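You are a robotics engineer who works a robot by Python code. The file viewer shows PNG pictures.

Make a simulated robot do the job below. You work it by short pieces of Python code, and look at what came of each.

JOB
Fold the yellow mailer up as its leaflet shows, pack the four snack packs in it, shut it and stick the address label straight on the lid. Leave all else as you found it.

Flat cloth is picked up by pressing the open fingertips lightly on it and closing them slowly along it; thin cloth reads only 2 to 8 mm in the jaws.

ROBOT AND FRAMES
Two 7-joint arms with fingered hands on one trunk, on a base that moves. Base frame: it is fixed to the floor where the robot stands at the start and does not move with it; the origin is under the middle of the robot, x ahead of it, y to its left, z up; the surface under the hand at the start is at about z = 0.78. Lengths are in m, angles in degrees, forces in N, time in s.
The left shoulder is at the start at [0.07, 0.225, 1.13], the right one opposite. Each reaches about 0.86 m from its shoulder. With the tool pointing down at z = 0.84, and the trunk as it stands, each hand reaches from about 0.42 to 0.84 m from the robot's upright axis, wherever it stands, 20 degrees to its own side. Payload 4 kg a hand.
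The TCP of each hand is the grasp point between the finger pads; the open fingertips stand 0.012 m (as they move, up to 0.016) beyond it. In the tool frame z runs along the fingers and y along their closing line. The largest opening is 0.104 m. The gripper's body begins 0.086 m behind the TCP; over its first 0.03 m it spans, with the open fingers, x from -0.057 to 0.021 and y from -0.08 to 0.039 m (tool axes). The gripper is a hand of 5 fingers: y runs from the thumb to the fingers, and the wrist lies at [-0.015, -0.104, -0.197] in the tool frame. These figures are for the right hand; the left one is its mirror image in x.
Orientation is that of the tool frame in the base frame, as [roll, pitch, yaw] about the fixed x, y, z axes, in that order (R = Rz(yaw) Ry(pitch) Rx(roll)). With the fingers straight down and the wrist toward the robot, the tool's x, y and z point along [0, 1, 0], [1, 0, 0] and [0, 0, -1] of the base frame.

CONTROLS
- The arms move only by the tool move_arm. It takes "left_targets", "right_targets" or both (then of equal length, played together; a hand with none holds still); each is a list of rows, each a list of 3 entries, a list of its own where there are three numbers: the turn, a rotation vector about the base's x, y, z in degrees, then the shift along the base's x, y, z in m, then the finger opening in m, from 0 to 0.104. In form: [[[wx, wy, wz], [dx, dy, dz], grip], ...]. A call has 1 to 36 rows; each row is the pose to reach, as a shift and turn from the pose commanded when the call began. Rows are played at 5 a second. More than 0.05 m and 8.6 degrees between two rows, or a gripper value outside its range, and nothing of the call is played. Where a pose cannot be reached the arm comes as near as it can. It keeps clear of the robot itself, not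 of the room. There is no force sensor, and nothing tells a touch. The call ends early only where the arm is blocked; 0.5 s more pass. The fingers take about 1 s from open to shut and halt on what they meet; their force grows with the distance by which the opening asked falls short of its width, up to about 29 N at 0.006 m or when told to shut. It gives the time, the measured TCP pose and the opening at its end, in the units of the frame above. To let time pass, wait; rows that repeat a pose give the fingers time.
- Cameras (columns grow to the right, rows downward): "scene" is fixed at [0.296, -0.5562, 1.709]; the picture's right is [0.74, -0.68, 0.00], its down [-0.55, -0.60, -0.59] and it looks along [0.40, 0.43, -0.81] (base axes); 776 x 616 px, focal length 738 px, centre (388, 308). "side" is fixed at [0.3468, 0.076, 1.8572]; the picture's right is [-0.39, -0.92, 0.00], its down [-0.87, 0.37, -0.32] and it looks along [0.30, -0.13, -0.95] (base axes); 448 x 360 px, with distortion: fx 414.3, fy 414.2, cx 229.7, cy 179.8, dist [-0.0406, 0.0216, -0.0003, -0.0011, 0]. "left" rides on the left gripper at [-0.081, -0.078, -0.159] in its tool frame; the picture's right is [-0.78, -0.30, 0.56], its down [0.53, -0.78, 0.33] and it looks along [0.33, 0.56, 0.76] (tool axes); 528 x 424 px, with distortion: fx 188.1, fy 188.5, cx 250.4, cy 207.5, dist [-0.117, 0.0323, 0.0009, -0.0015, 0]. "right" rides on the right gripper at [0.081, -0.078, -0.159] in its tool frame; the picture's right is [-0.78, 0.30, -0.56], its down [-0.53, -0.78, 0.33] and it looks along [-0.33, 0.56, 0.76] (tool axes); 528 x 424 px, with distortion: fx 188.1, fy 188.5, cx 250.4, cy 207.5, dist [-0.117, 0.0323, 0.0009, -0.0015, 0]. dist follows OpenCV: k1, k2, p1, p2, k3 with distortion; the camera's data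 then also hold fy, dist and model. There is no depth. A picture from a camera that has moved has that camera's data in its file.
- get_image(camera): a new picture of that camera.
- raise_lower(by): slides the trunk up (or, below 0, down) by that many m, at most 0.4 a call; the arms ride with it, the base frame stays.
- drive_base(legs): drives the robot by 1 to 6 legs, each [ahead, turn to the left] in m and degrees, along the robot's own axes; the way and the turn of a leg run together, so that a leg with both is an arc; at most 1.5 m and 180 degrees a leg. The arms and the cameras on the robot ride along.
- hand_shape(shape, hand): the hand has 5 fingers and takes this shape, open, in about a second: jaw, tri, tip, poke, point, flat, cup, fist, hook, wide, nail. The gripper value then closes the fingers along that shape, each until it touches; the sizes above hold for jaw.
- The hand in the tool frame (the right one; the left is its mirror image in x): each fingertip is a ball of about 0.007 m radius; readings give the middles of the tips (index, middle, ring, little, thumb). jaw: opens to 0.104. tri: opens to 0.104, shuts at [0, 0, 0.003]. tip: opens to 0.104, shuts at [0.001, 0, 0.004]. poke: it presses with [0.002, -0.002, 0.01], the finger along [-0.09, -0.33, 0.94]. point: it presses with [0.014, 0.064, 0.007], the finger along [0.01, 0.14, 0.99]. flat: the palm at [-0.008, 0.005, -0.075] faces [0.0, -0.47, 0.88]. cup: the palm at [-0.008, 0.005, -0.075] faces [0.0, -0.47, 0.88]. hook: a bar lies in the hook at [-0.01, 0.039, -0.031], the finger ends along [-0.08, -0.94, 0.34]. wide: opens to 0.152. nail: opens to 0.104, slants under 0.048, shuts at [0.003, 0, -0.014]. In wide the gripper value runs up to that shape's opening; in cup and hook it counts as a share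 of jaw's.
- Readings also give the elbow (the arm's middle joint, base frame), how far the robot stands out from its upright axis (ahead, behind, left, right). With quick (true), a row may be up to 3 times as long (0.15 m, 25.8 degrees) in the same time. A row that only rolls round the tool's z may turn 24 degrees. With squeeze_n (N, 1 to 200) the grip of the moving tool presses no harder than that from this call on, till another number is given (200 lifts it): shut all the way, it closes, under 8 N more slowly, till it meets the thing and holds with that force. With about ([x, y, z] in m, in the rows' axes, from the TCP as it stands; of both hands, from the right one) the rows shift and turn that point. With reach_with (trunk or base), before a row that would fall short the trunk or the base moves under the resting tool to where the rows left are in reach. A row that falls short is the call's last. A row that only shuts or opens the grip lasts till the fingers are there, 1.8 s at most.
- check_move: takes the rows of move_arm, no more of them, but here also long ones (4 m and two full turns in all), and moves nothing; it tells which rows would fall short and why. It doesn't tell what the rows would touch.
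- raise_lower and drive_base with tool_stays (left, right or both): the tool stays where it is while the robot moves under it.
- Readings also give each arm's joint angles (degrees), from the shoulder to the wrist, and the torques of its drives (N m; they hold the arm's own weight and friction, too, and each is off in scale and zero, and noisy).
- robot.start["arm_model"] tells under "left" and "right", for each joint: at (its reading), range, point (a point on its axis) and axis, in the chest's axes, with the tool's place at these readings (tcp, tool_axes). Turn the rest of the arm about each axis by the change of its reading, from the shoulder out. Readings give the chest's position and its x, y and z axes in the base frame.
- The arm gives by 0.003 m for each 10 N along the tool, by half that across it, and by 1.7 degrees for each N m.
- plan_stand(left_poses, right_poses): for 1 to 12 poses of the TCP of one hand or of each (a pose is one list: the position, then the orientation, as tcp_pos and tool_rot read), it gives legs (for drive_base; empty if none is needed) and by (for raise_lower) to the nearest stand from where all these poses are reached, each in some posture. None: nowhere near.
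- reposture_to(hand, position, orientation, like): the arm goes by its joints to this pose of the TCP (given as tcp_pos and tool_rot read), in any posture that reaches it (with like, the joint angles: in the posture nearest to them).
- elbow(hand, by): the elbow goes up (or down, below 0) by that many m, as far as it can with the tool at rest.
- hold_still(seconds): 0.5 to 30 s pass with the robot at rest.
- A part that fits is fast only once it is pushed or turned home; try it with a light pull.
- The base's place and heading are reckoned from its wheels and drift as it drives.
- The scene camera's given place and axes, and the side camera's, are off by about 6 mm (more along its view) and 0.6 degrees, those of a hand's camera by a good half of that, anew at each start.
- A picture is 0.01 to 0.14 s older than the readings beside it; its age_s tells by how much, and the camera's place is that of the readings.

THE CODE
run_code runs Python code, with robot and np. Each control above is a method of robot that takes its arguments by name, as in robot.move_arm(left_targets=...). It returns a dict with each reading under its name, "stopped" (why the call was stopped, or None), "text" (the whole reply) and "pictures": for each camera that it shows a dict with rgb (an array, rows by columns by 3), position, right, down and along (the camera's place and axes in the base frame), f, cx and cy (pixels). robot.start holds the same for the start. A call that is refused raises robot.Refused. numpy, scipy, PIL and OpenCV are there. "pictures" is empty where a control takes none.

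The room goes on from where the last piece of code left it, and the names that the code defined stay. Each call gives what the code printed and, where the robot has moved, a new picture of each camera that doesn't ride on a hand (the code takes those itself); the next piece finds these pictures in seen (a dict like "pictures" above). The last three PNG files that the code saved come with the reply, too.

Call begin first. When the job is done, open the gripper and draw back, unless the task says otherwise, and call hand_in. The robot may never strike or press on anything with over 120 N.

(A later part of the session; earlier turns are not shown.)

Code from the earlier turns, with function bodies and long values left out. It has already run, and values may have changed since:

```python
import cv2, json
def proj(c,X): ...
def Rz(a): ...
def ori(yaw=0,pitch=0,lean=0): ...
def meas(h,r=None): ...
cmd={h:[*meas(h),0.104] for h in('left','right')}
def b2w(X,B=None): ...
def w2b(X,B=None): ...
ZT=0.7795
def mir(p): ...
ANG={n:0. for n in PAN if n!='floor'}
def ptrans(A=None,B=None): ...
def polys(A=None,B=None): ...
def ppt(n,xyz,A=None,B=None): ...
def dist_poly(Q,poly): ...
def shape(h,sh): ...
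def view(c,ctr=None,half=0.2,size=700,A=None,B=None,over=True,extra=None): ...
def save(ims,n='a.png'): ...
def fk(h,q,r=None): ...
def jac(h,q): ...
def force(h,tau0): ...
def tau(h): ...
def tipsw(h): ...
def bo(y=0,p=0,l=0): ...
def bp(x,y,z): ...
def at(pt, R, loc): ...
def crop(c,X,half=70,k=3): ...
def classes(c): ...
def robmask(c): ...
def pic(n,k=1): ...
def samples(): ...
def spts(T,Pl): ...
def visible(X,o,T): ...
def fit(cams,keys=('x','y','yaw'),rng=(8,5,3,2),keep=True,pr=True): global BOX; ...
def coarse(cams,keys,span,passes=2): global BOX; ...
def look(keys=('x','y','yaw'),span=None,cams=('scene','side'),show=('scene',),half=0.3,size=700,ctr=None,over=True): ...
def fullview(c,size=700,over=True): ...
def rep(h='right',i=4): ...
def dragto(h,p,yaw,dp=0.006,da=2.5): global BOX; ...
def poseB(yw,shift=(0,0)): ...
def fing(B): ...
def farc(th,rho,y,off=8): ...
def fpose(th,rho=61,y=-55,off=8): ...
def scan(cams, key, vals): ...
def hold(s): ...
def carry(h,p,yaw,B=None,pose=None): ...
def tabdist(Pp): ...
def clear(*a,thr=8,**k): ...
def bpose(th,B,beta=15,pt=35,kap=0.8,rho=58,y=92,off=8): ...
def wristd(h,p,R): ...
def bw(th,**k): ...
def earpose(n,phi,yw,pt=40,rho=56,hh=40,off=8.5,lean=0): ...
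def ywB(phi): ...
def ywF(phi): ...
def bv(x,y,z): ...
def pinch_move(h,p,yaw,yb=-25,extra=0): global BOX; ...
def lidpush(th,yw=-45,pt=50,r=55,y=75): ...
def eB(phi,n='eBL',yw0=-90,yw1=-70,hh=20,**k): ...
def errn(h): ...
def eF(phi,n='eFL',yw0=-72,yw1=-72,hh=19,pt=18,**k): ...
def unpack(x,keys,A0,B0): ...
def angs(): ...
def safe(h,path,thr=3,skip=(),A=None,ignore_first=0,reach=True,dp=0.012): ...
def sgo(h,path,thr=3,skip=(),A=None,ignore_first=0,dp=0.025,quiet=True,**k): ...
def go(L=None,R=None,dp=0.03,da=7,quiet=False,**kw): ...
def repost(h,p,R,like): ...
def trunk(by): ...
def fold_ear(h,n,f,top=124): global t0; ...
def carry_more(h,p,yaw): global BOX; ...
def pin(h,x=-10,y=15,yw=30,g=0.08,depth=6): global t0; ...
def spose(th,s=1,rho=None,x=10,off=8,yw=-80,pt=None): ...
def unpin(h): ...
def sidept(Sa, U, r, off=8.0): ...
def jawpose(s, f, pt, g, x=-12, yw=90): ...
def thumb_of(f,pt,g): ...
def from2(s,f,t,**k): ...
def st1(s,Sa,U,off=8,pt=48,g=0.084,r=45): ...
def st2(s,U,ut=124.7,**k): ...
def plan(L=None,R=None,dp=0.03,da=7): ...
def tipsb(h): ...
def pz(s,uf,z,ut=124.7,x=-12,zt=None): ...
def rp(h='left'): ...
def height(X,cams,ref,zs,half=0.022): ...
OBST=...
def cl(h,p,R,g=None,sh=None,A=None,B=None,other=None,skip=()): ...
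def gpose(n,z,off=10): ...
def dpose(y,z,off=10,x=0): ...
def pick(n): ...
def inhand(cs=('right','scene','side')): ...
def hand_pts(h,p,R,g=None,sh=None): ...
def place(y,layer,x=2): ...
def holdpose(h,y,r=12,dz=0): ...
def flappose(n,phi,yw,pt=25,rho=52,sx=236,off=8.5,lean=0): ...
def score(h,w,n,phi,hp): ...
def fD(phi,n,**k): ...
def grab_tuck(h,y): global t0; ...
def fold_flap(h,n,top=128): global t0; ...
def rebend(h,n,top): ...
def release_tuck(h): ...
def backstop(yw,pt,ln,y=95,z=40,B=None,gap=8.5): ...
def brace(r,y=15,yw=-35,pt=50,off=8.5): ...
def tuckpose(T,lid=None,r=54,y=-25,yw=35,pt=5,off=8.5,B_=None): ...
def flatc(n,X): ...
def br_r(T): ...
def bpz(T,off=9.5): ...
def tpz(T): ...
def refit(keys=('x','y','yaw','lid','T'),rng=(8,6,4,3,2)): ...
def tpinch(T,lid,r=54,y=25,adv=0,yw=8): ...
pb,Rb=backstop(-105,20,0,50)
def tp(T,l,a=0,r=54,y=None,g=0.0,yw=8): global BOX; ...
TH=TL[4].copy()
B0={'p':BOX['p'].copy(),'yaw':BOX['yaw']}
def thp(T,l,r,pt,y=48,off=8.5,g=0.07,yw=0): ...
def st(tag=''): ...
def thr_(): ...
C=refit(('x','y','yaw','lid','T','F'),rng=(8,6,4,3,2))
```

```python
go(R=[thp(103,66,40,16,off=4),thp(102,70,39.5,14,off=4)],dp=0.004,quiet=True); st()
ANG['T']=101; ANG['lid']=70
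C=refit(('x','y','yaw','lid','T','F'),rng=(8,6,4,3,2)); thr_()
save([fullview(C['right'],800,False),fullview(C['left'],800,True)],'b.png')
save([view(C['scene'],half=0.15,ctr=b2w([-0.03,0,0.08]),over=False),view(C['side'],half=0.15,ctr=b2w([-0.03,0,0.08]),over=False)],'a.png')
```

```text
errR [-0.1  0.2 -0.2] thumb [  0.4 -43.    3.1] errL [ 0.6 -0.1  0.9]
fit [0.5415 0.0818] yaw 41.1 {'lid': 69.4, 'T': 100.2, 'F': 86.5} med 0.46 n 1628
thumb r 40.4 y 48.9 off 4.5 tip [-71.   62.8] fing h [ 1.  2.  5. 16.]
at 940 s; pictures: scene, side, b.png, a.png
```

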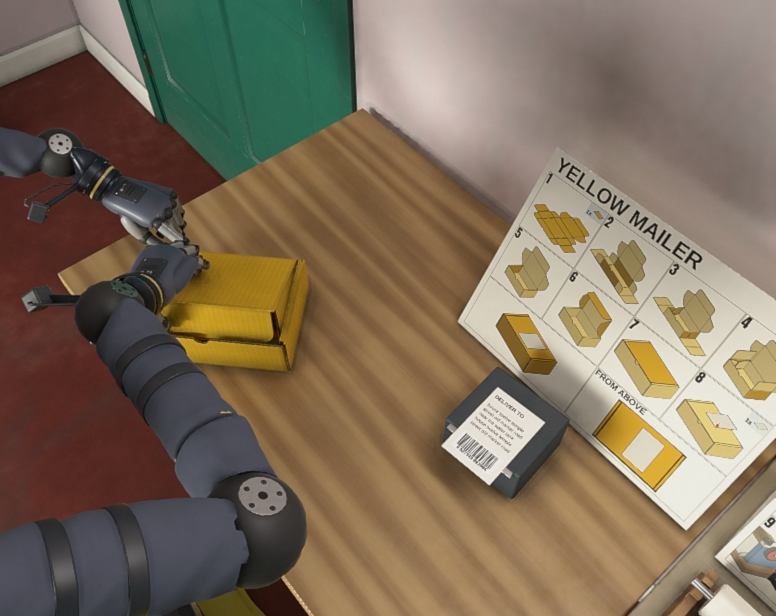

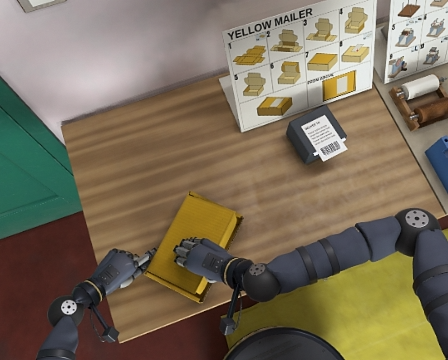

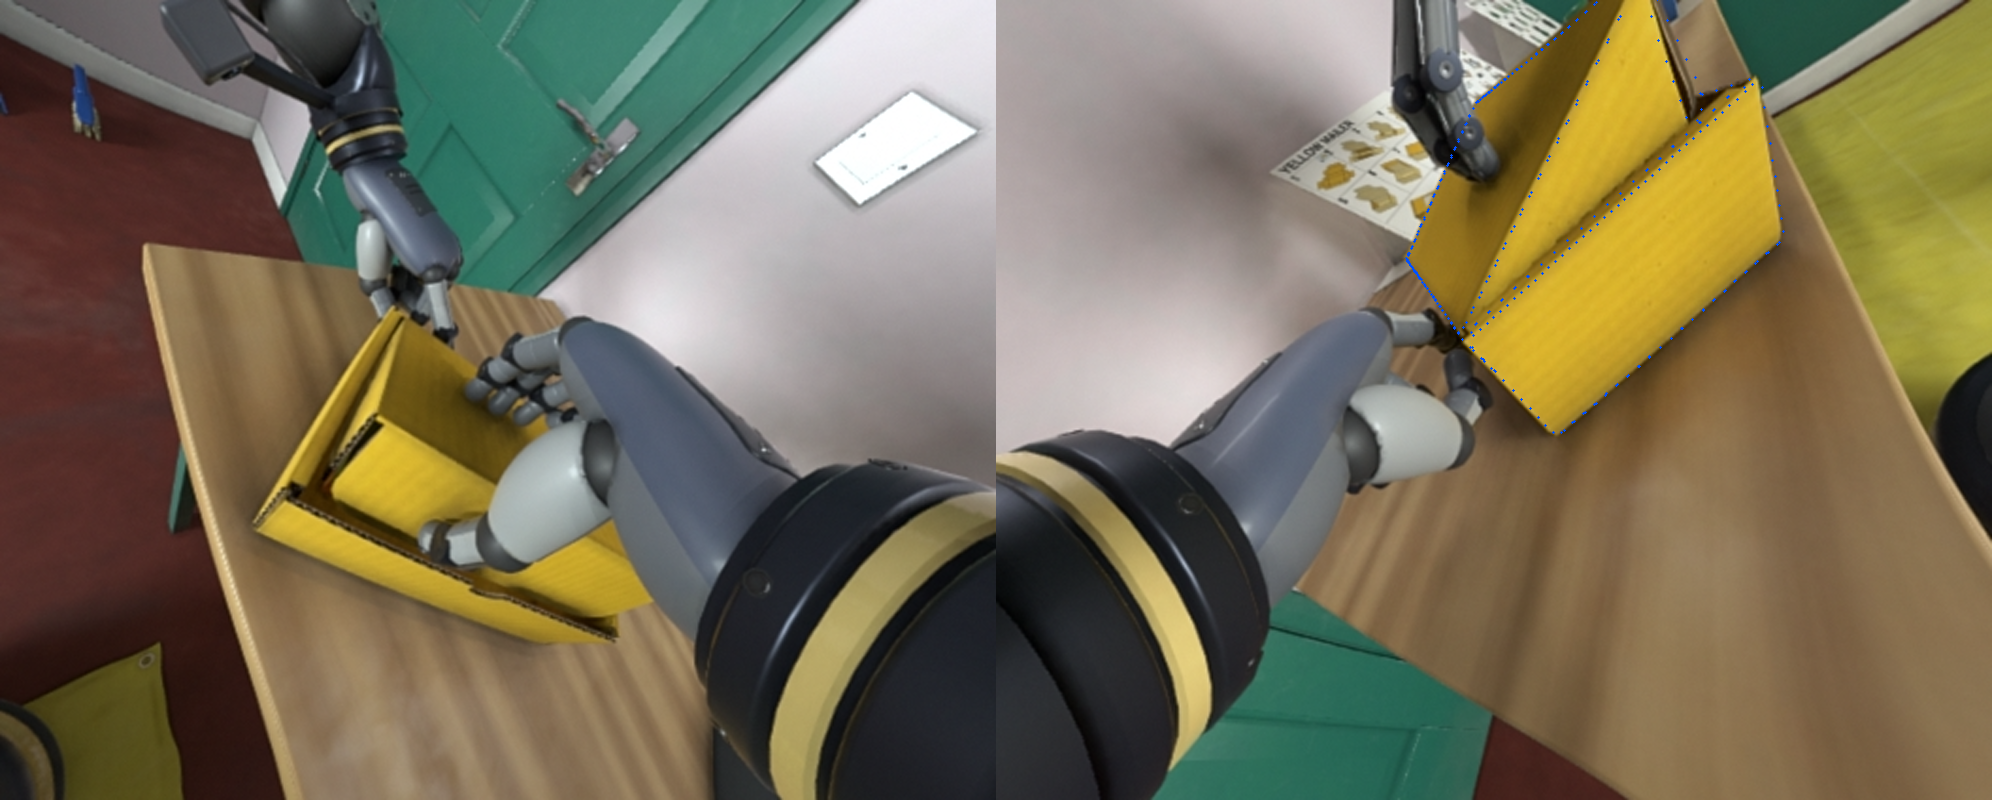

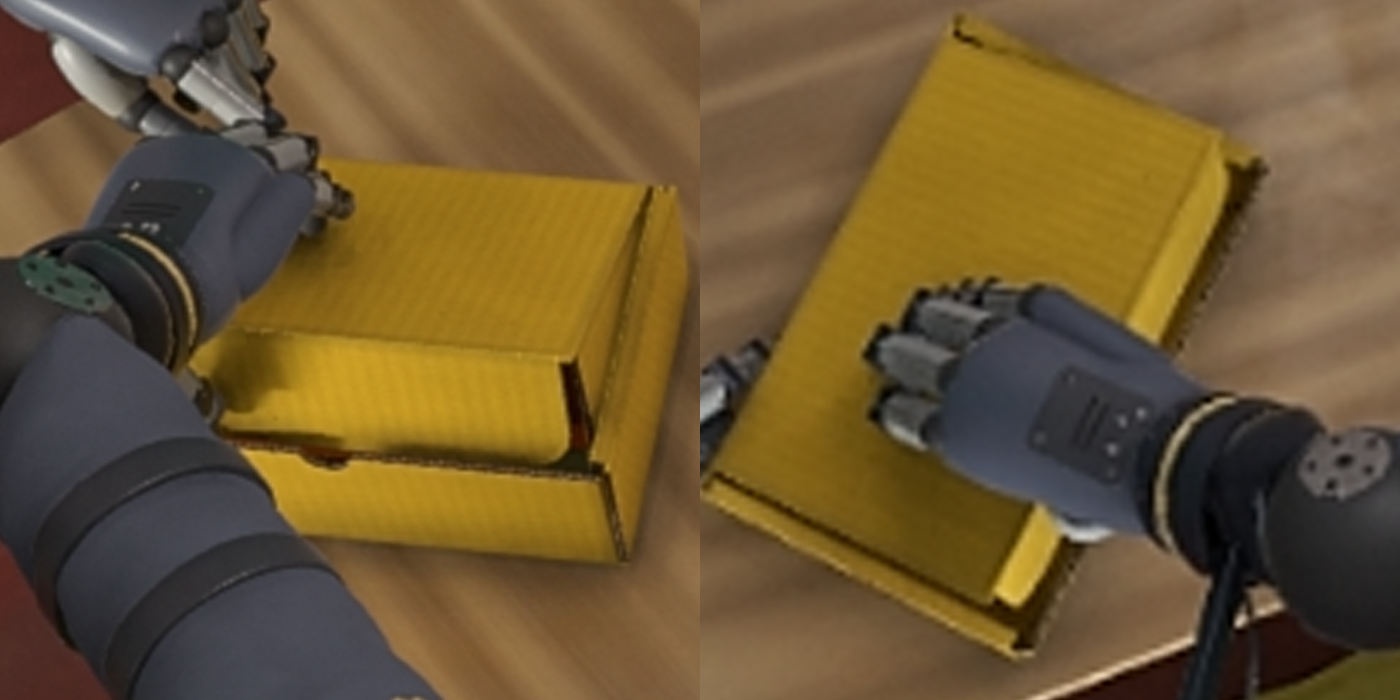

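```python
p,R=meas('right'); TL=(np.array(tipsw('right'))-p)@R*1000; FI=TL[:2].mean(0); print(FI)
Rl,tl=ptrans({'lid':69.4},B0)['lid']; q=((cmd['right'][0]+cmd['right'][1]@FI/1000)-tl)@Rl*1000; print(290.5-q[0],q[1],-q[2])
s0,y0=290.5-q[0],q[1]
def fip(l,s,pt,off=6,y=None,g=0.07,yw=0):
    R=ori(B0['yaw']+yw,pt); P=ppt('lid',np.array([290.5-s,y0 if y is None else y,-off])/1000,{'lid':l},B0); return (at(P,R,FI),R,g)
for l,ds,pt,T in [(72,0.5,10,99),(76,1.5,6.5,97),(82,3,2,93),(88,4.5,-3,89),(92,5,-6,86)]:
    p,R,g=fip(l,s0+ds,pt); print(l,np.round(w2b(p+R@TH/1000)*1000),clear('right',p,R,g,A={'lid':l,'T':T},thr=12))
go(R=[fip(72,s0+0.5,10),fip(76,s0+1.5,6.5),fip(82,s0+3,2)],dp=0.004,da=2,quiet=True); st()
ANG['T']=93; ANG['lid']=81
C=refit(('x','y','yaw','lid','T'),rng=(8,6,4,3,2)); thr_()
save([fullview(C['right'],800,False),fullview(C['left'],800,True)],'b.png')
```

```text
[-2.2  42.15  4.05]
73.09230188759489 45.800000000000026 10.15927547220709
72 [-73.  48.  88.] F:th2=9 lid:mi2=-3 T:th2=-1
76 [-75.  48.  89.] F:th2=9 lid:mi2=-3 T:th2=-0
82 [-76.  48.  88.] F:th2=8 lid:mi2=-2 T:th2=0
88 [-76.  48.  89.] F:th2=8 lid:mi2=-2 T:th2=2
92 [-76.  48.  88.] F:th2=8 lid:mi2=-2 T:th2=9
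 errR [0.6 0.7 3.5] thumb [  0.4 -43.    3.1] errL [0.4 0.9 1.3]
fit [0.5411 0.0817] yaw 41.2 {'lid': 80.9, 'T': 93.1} med 0.52 n 1572
thumb r 10.5 y 49.4 off 8.6 tip [-74.2  34.1] fing h [-0.  1.  3. 15.]
at 942 s; pictures: scene, side, b.png
```

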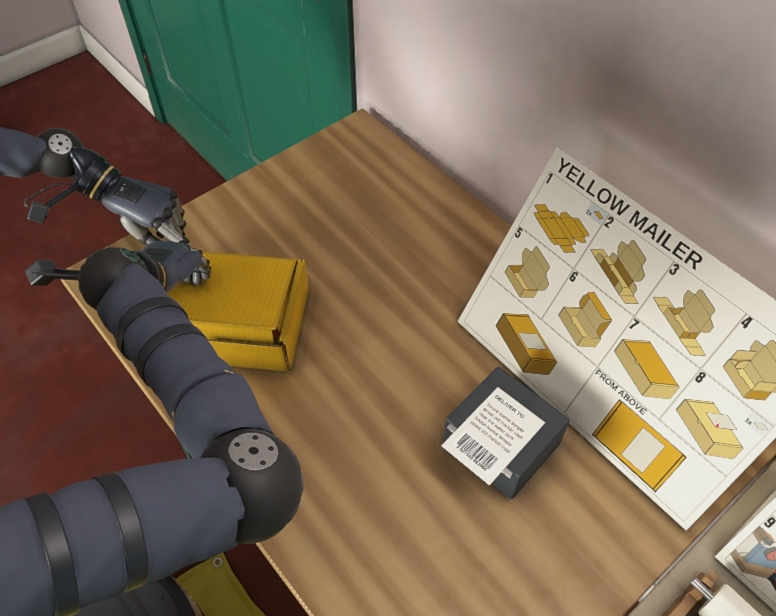

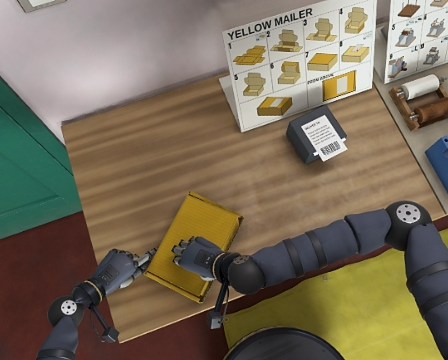

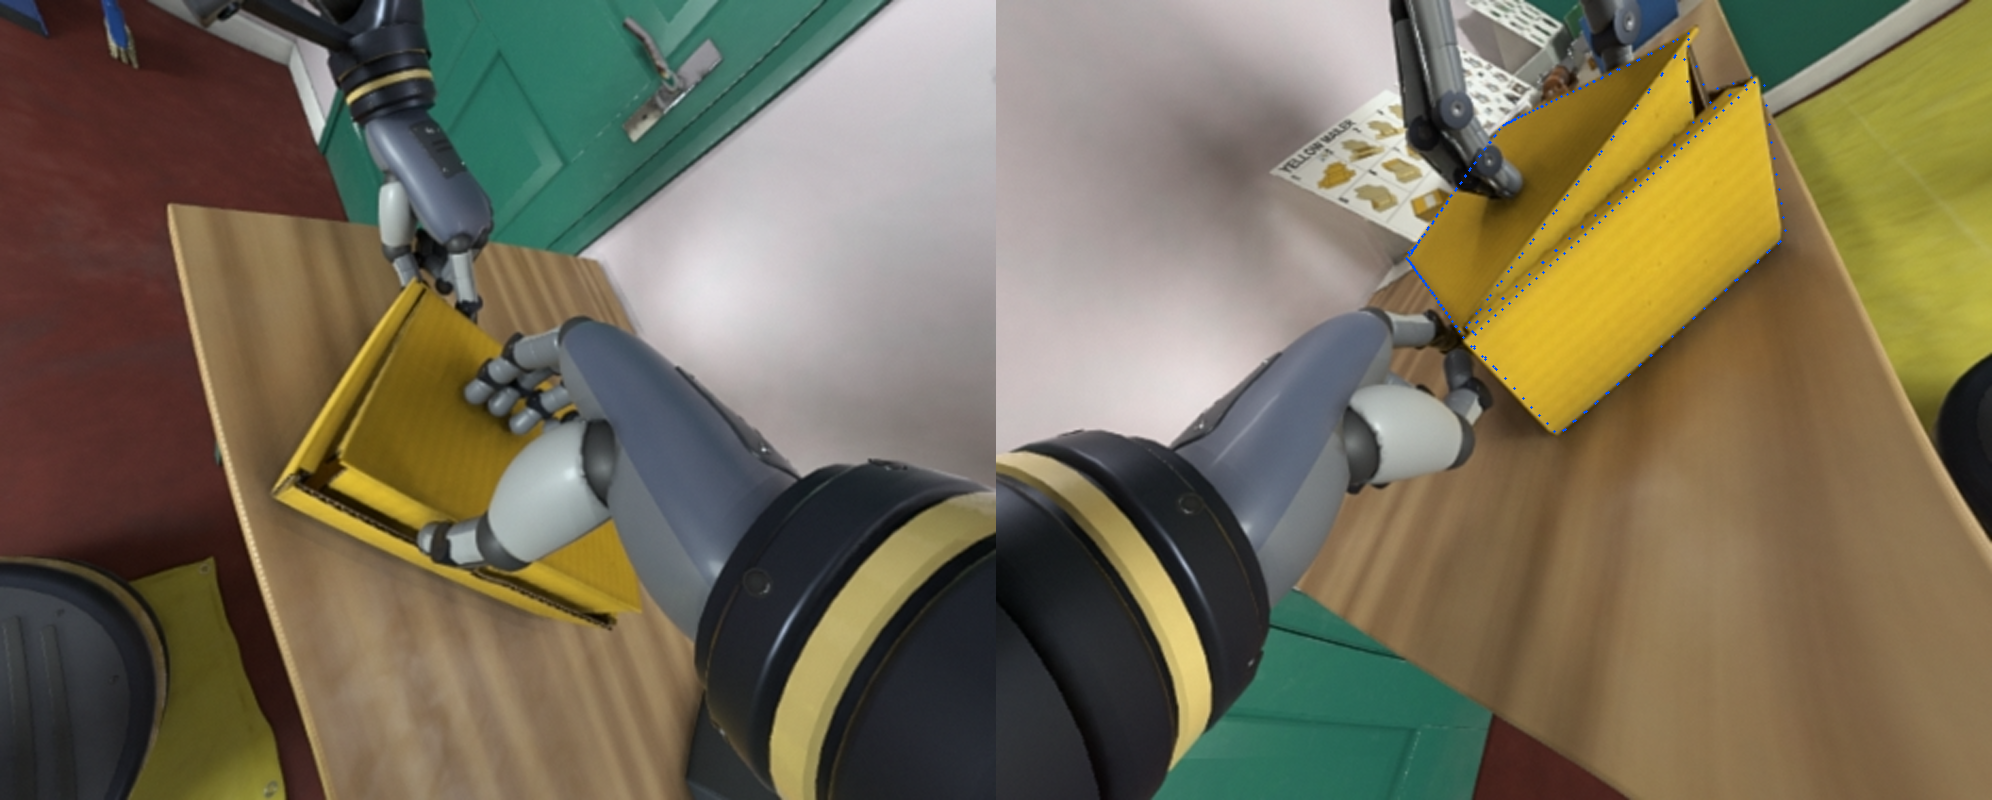

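```python
go(R=[fip(88,s0+4.5,-3),fip(92,s0+5,-5,off=5)],dp=0.004,da=2,quiet=True); st()
ANG['T']=87; ANG['lid']=91
C=refit(('x','y','yaw','lid'),rng=(8,6,4,3,2)); thr_()
save([fullview(C['right'],800,False),fullview(C['left'],800,False)],'b.png')
```

```text
errR [ 0.9 -0.6  1.6] thumb [  0.4 -43.    3.1] errL [0.1 0.4 1.6]
fit [0.5418 0.0822] yaw 41.3 {'lid': 92.5} med 0.55 n 1585
thumb r -15.3 y 48.3 off 8.2 tip [-70.4   4.6] fing h [-0. -0.  5. 16.]
at 943 s; pictures: scene, side, b.png
```

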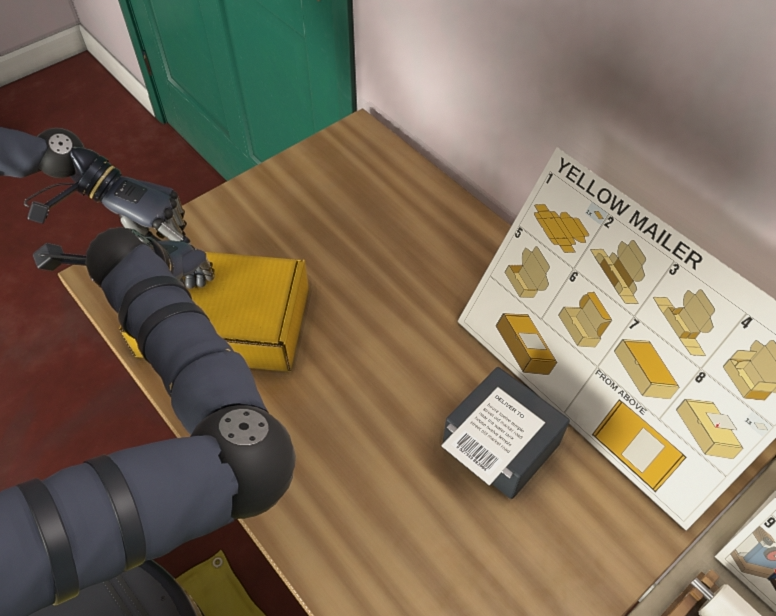

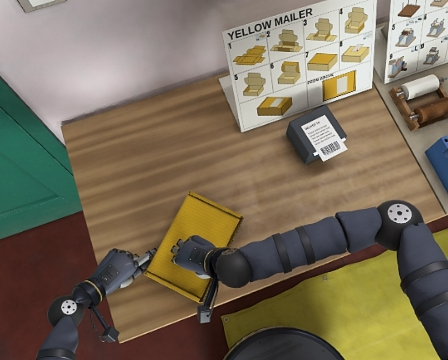

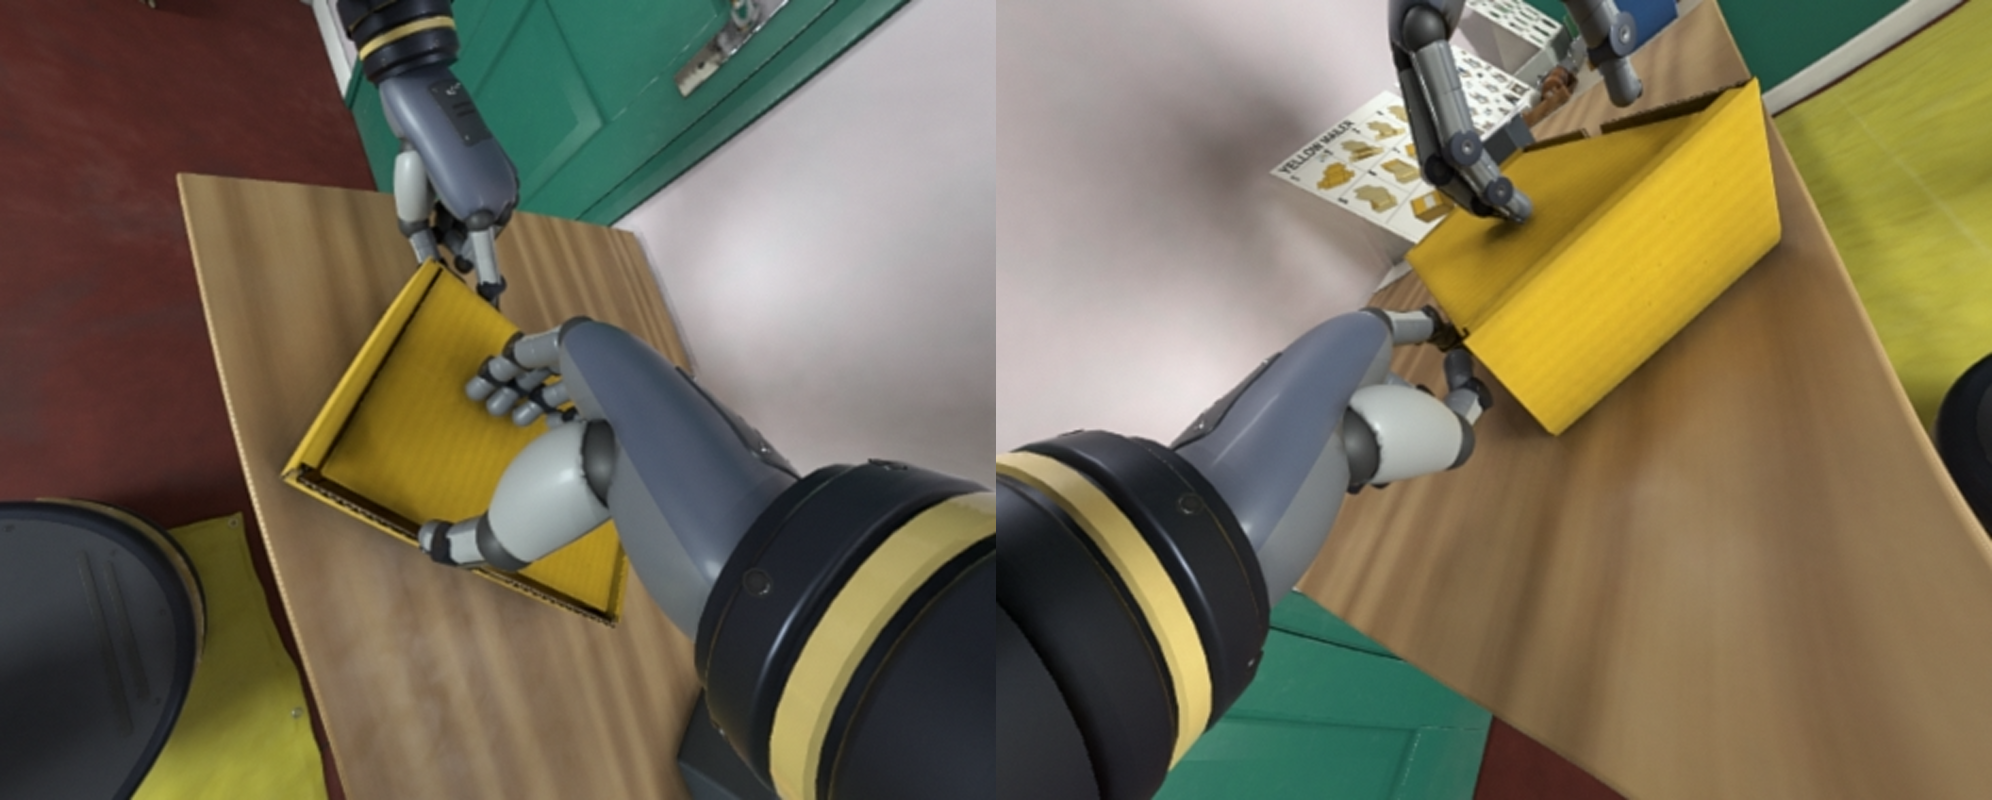

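```python
hold(1.0)
p,R,g=cmd['right']
go(R=[(p+[0,0,0.012],R,g)],dp=0.003,quiet=True); hold(1.5); st()
C=refit(('x','y','yaw','lid'),rng=(8,6,4,3,2)); thr_()
save([fullview(C['right'],800,False),fullview(C['left'],800,False)],'b.png')
```

```text
errR [-0.1  1.5 -1.4] thumb [  0.4 -43.    3.1] errL [0.1 0.6 1.2]
fit [0.5405 0.082 ] yaw 41.5 {'lid': 93.6} med 0.52 n 1506
thumb r -27.7 y 49.9 off 8.0 tip [-69.1   1.8] fing h [10. 10. 14. 26.]
at 948 s; pictures: scene, side, b.png
```

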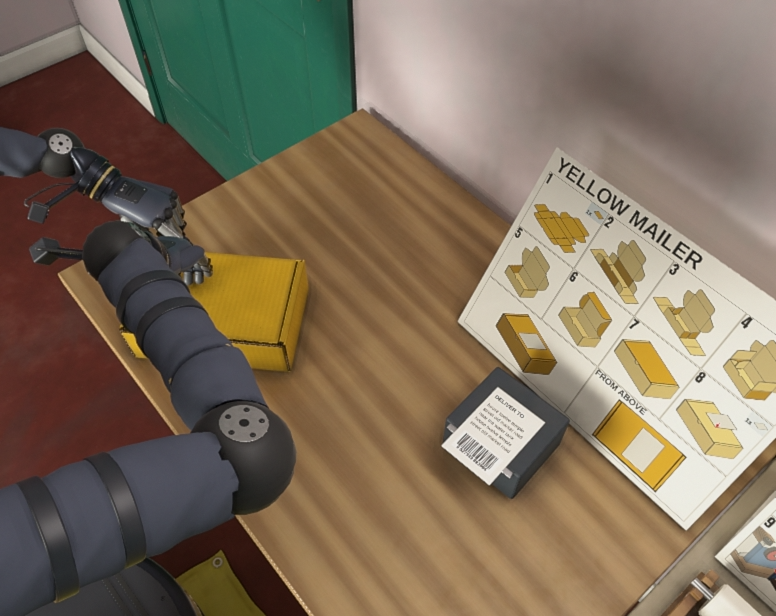

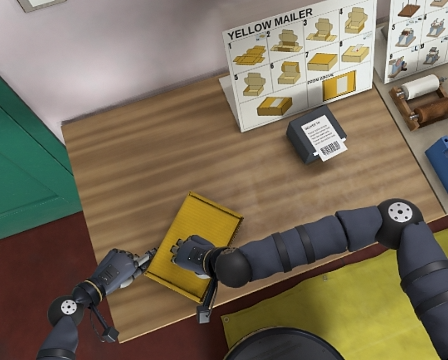

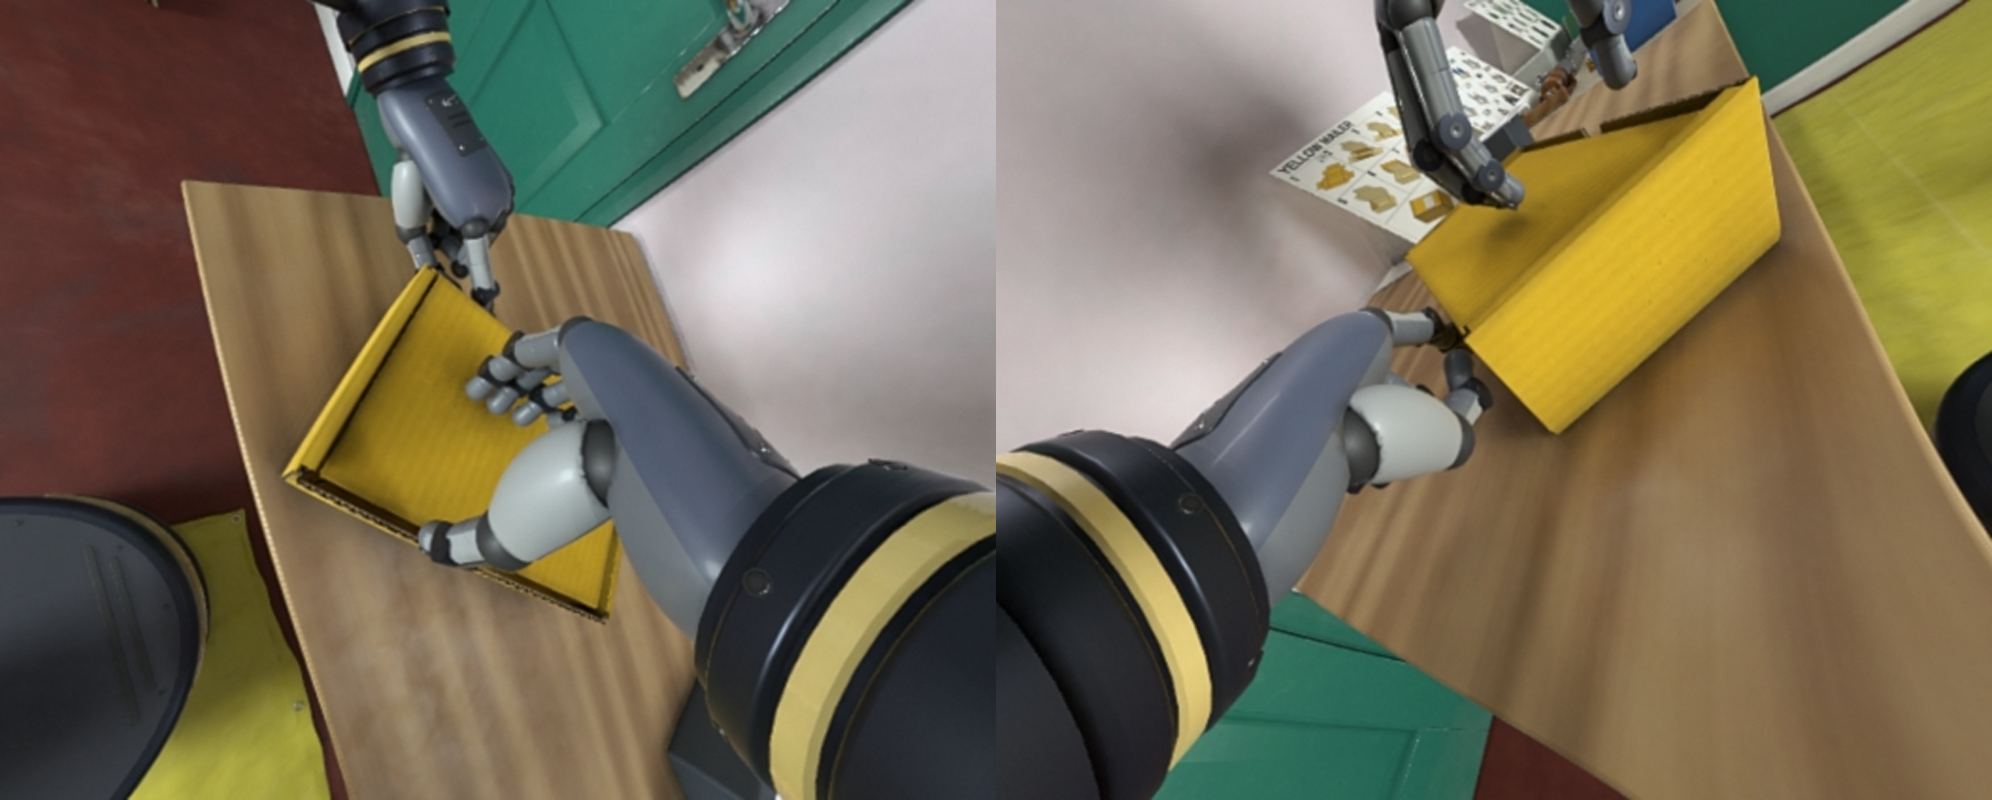

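```python
ANG['lid']=92.5; ANG['T']=86
p,R,g=cmd['right']
go(R=[(p+[0,0,0.05],R,g)],dp=0.015,quiet=True)
pb2,_=backstop(-105,20,0,55,gap=30); pb3,_=backstop(-105,20,0,130,gap=45,z=90)
sgo('left',[(pb2,Rb,None),(pb3,Rb,None),(np.array([0.47,0.33,0.95]),ori(-45,18),None)],thr=0,skip=[('B','ix')])
sgo('right',[(np.array([0.50,-0.10,0.96]),ori(25,15),0.05),(np.array([0.60,-0.33,0.95]),ori(5,20),0.05)],thr=8,quiet=False)
C=refit(('x','y','yaw','lid'))
save([fullview(C['right'],800,False),fullview(C['left'],800,False)],'b.png')
save([view(C['scene'],half=0.17,ctr=b2w([0,0,0.05]),over=False),view(C['side'],half=0.17,ctr=b2w([0,0,0.05]),over=False)],'a.png')
```

```text
right p [ 0.5991 -0.3285  0.9503] err mm [-0.9  1.5  0.3] rot err [-0.  -0.   0.2] gap 0.0498 q [ 66  71 -84 108  26 -36  64]
fit [0.5409 0.0817] yaw 41.4 {'lid': 93.1} med 0.40 n 1644
at 956 s; pictures: scene, side, b.png, a.png
```

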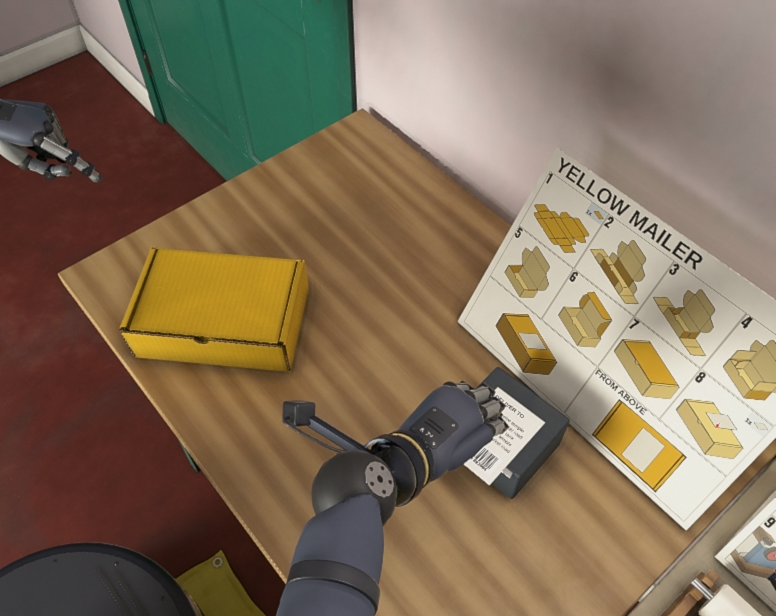

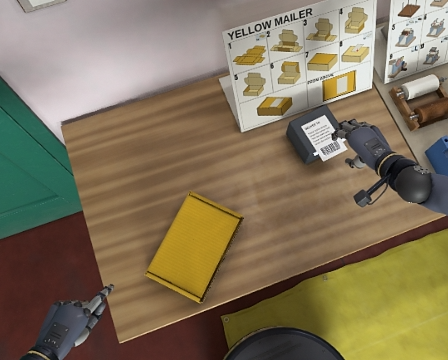

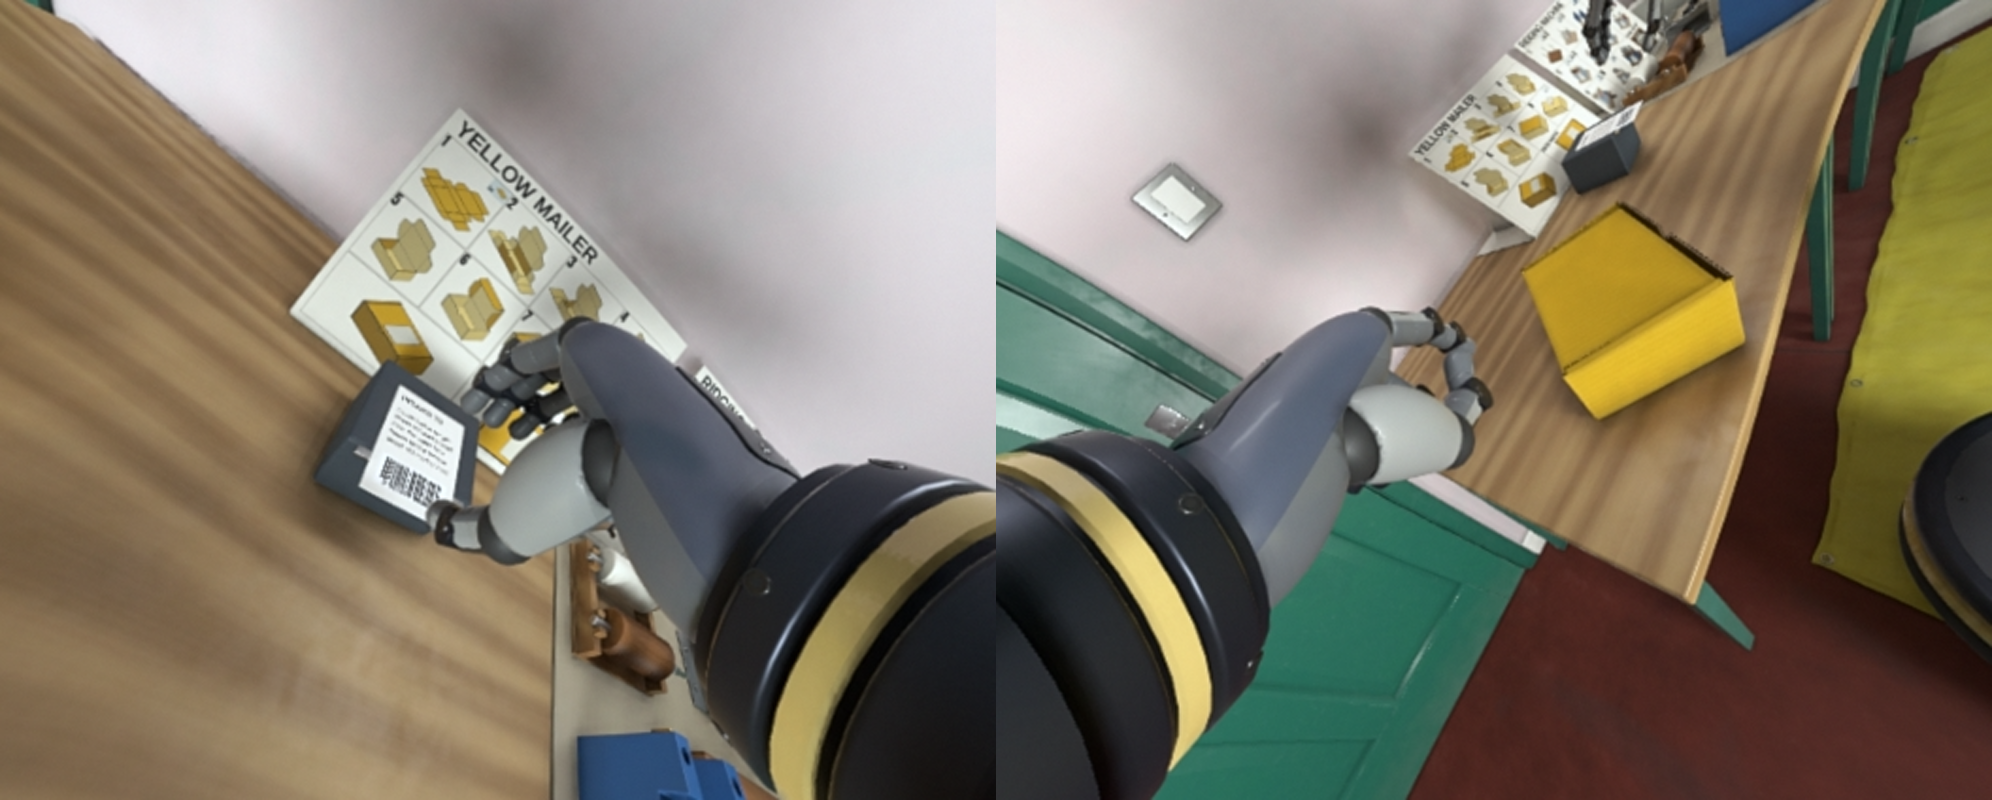

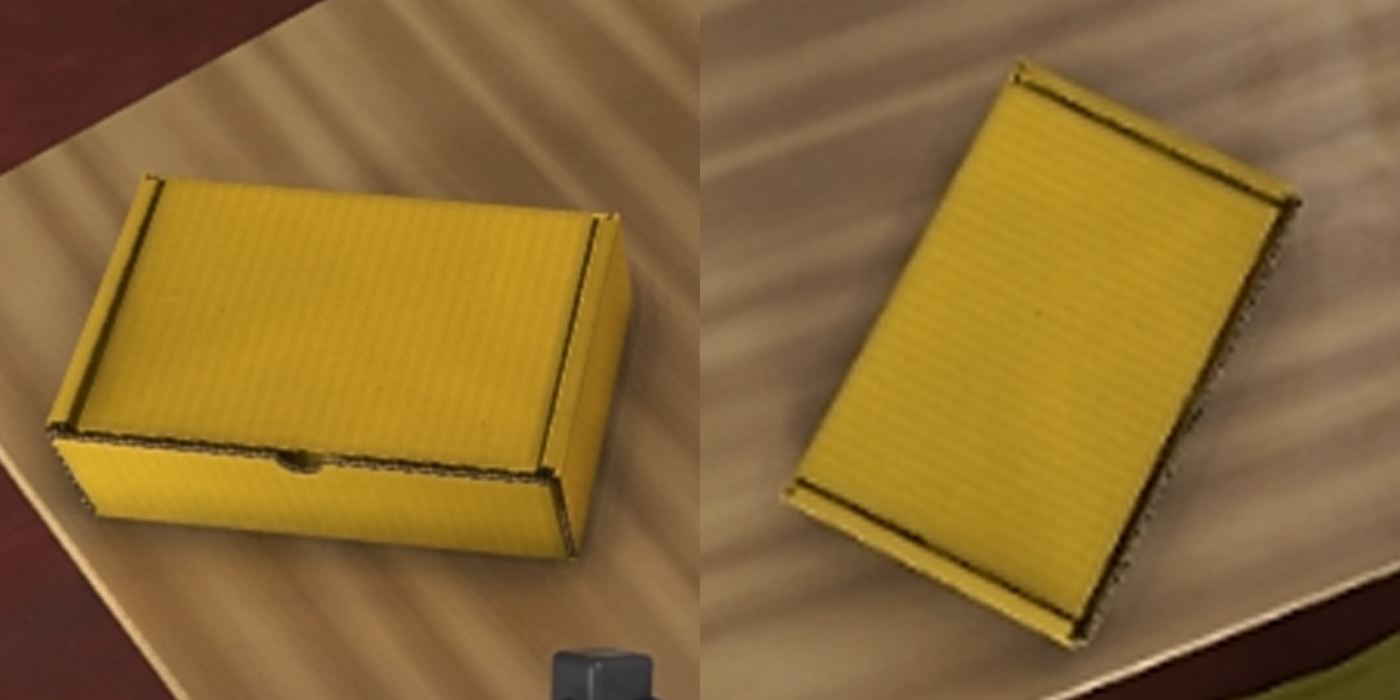

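```python
c=pic('scene',6)
im=c['rgb']
def z(im,x0,y0,x1,y1,k): return cv2.resize(im[y0:y1,x0:x1],None,fx=k,fy=k,interpolation=cv2.INTER_CUBIC)
# rectify leaflet from scene picture
src=np.float32([[559,148],[776,300],[686,529],[458,321]])
save([z(im,575,360,776,530,5)],'a.png')
cr=pic('right',3); Lc=np.array([0.6752,-0.3401,ZT+0.074])
save([crop(cr,Lc,70,6),z(im,480,290,620,430,6)],'b.png')
print(OBST)
```

```text
{'disp': ([0.7, -0.338, 0.8155], [0.06, 0.061, 0.037], 4.5), 'label': ([0.6752, -0.3401, 0.8534999999999999], [0.058, 0.039, 0.001], 4.7), 'leaflet': ([0.9, -0.37, 0.9295], [0.1, 0.215, 0.15], -2.5), 'packs': (array([0.5395, 0.0781, 0.8005]), [0.029, 0.091, 0.021], np.float64(42.15979254946052))}
at 956 s; pictures: a.png, b.png
```

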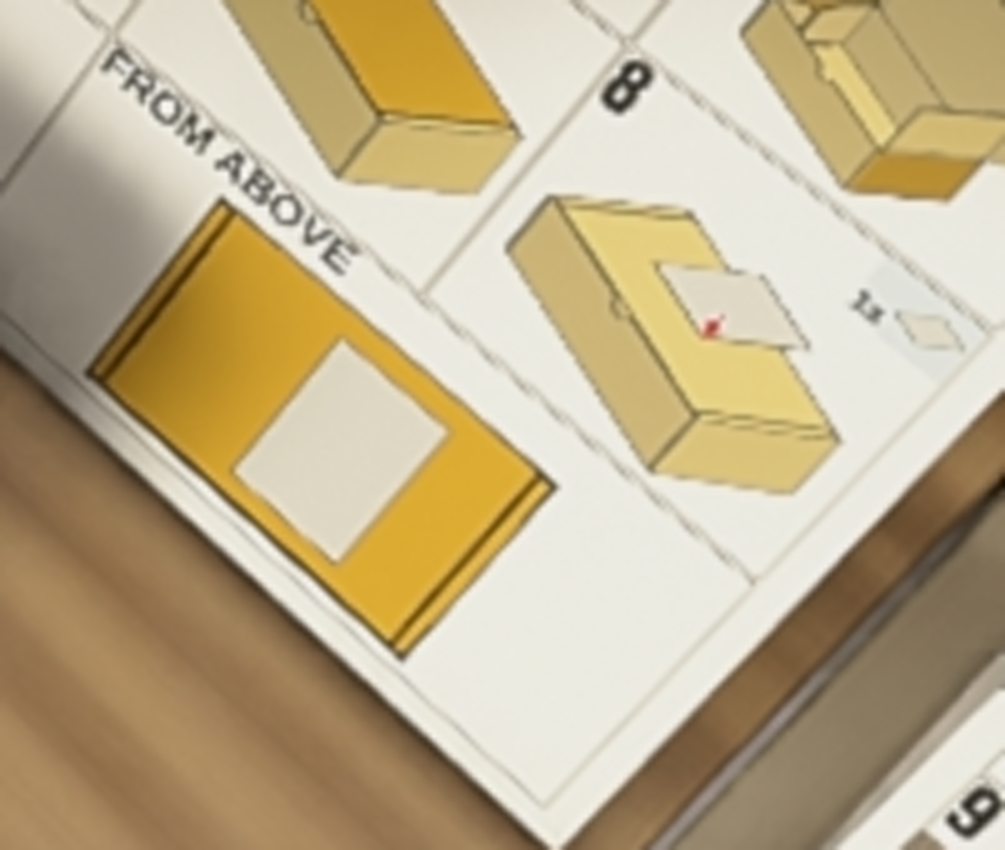

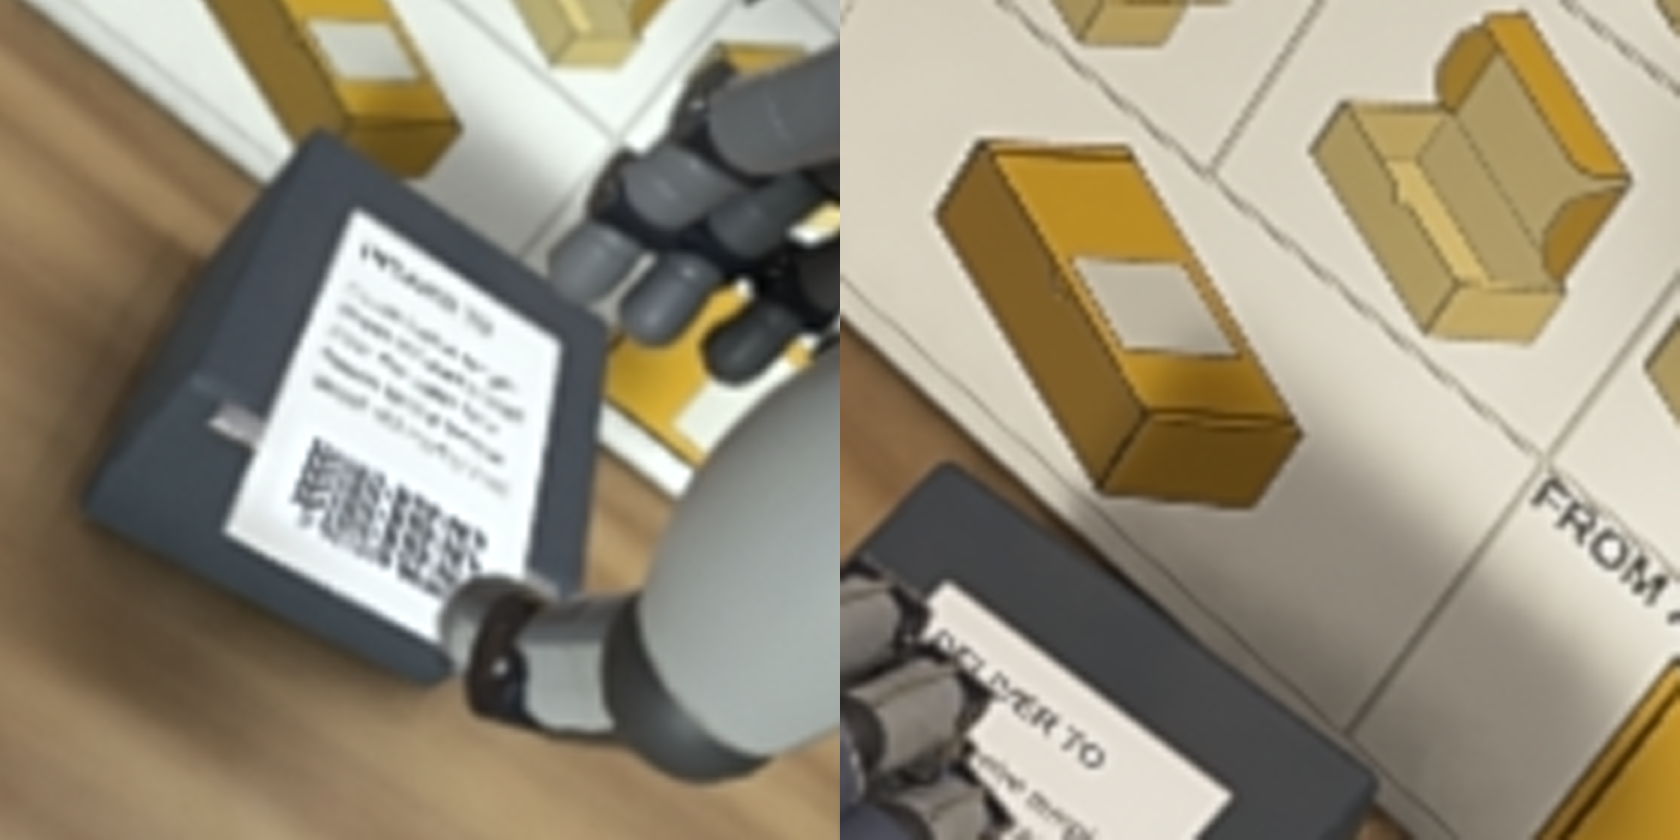

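```python
q=np.float32([[222,198],[556,487],[402,660],[87,373]]); W,Hh=236,151
H=cv2.getPerspectiveTransform(q,np.float32([[0,0],[W,0],[W,Hh],[0,Hh]]))
l=cv2.perspectiveTransform(np.float32([[[343,338],[450,432],[337,565],[232,470]]]),H)[0]; print(l,l.mean(0)-[W/2,Hh/2])
H2=cv2.getPerspectiveTransform(q,np.float32([[0,0],[W,0],[W,Hh],[0,Hh]])*4+40)
rect=cv2.warpPerspective(z(im,575,360,776,530,5),H2,(W*4+80,Hh*4+80))
save([rect],'a.png')
# 3D panel: top face corners and label corners
q=np.float32([[1130,147],[1302,433],[1146,408],[980,143]])  # back-left, back-right, front-right, front-left
H=cv2.getPerspectiveTransform(q,np.float32([[0,0],[W,0],[W,Hh],[0,Hh]]))
l=cv2.perspectiveTransform(np.float32([[[1183,261],[1240,357],[1127,350],[1072,257]]]),H)[0]; print(l,l.mean(0)-[W/2,Hh/2])
LC=np.array([[0.7296,-0.2973],[0.7354,-0.3735],[0.6212,-0.3831],[0.6146,-0.3065]]); LC=np.c_[LC,[ZT+0.074]*4]
def ov(c,X,pts,half=70,k=6):
    im=crop(c,X,half,k).copy(); u0=proj(c,X)
    for u in proj(c,np.array(pts)): cv2.circle(im,tuple(np.round((u-u0+half)*k).astype(int)),4,(255,0,0),1)
    return im
cs=pic('side',4); cl_=pic('left',2)
save([ov(cr,Lc,LC,60,6),ov(cs,Lc,LC,40,9)],'b.png')
```

```text
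[[100.3296  17.333 ]
 [176.1395  17.7423]
 [176.569  132.9524]
 [ 99.0697 133.0029]] [20.027  -0.2423]
[[ 92.3859  15.1007]
 [172.8779  16.0891]
 [180.1952 131.2687]
 [ 97.2181 127.9777]] [17.6693 -2.8909]
at 956 s; pictures: a.png, b.png
```

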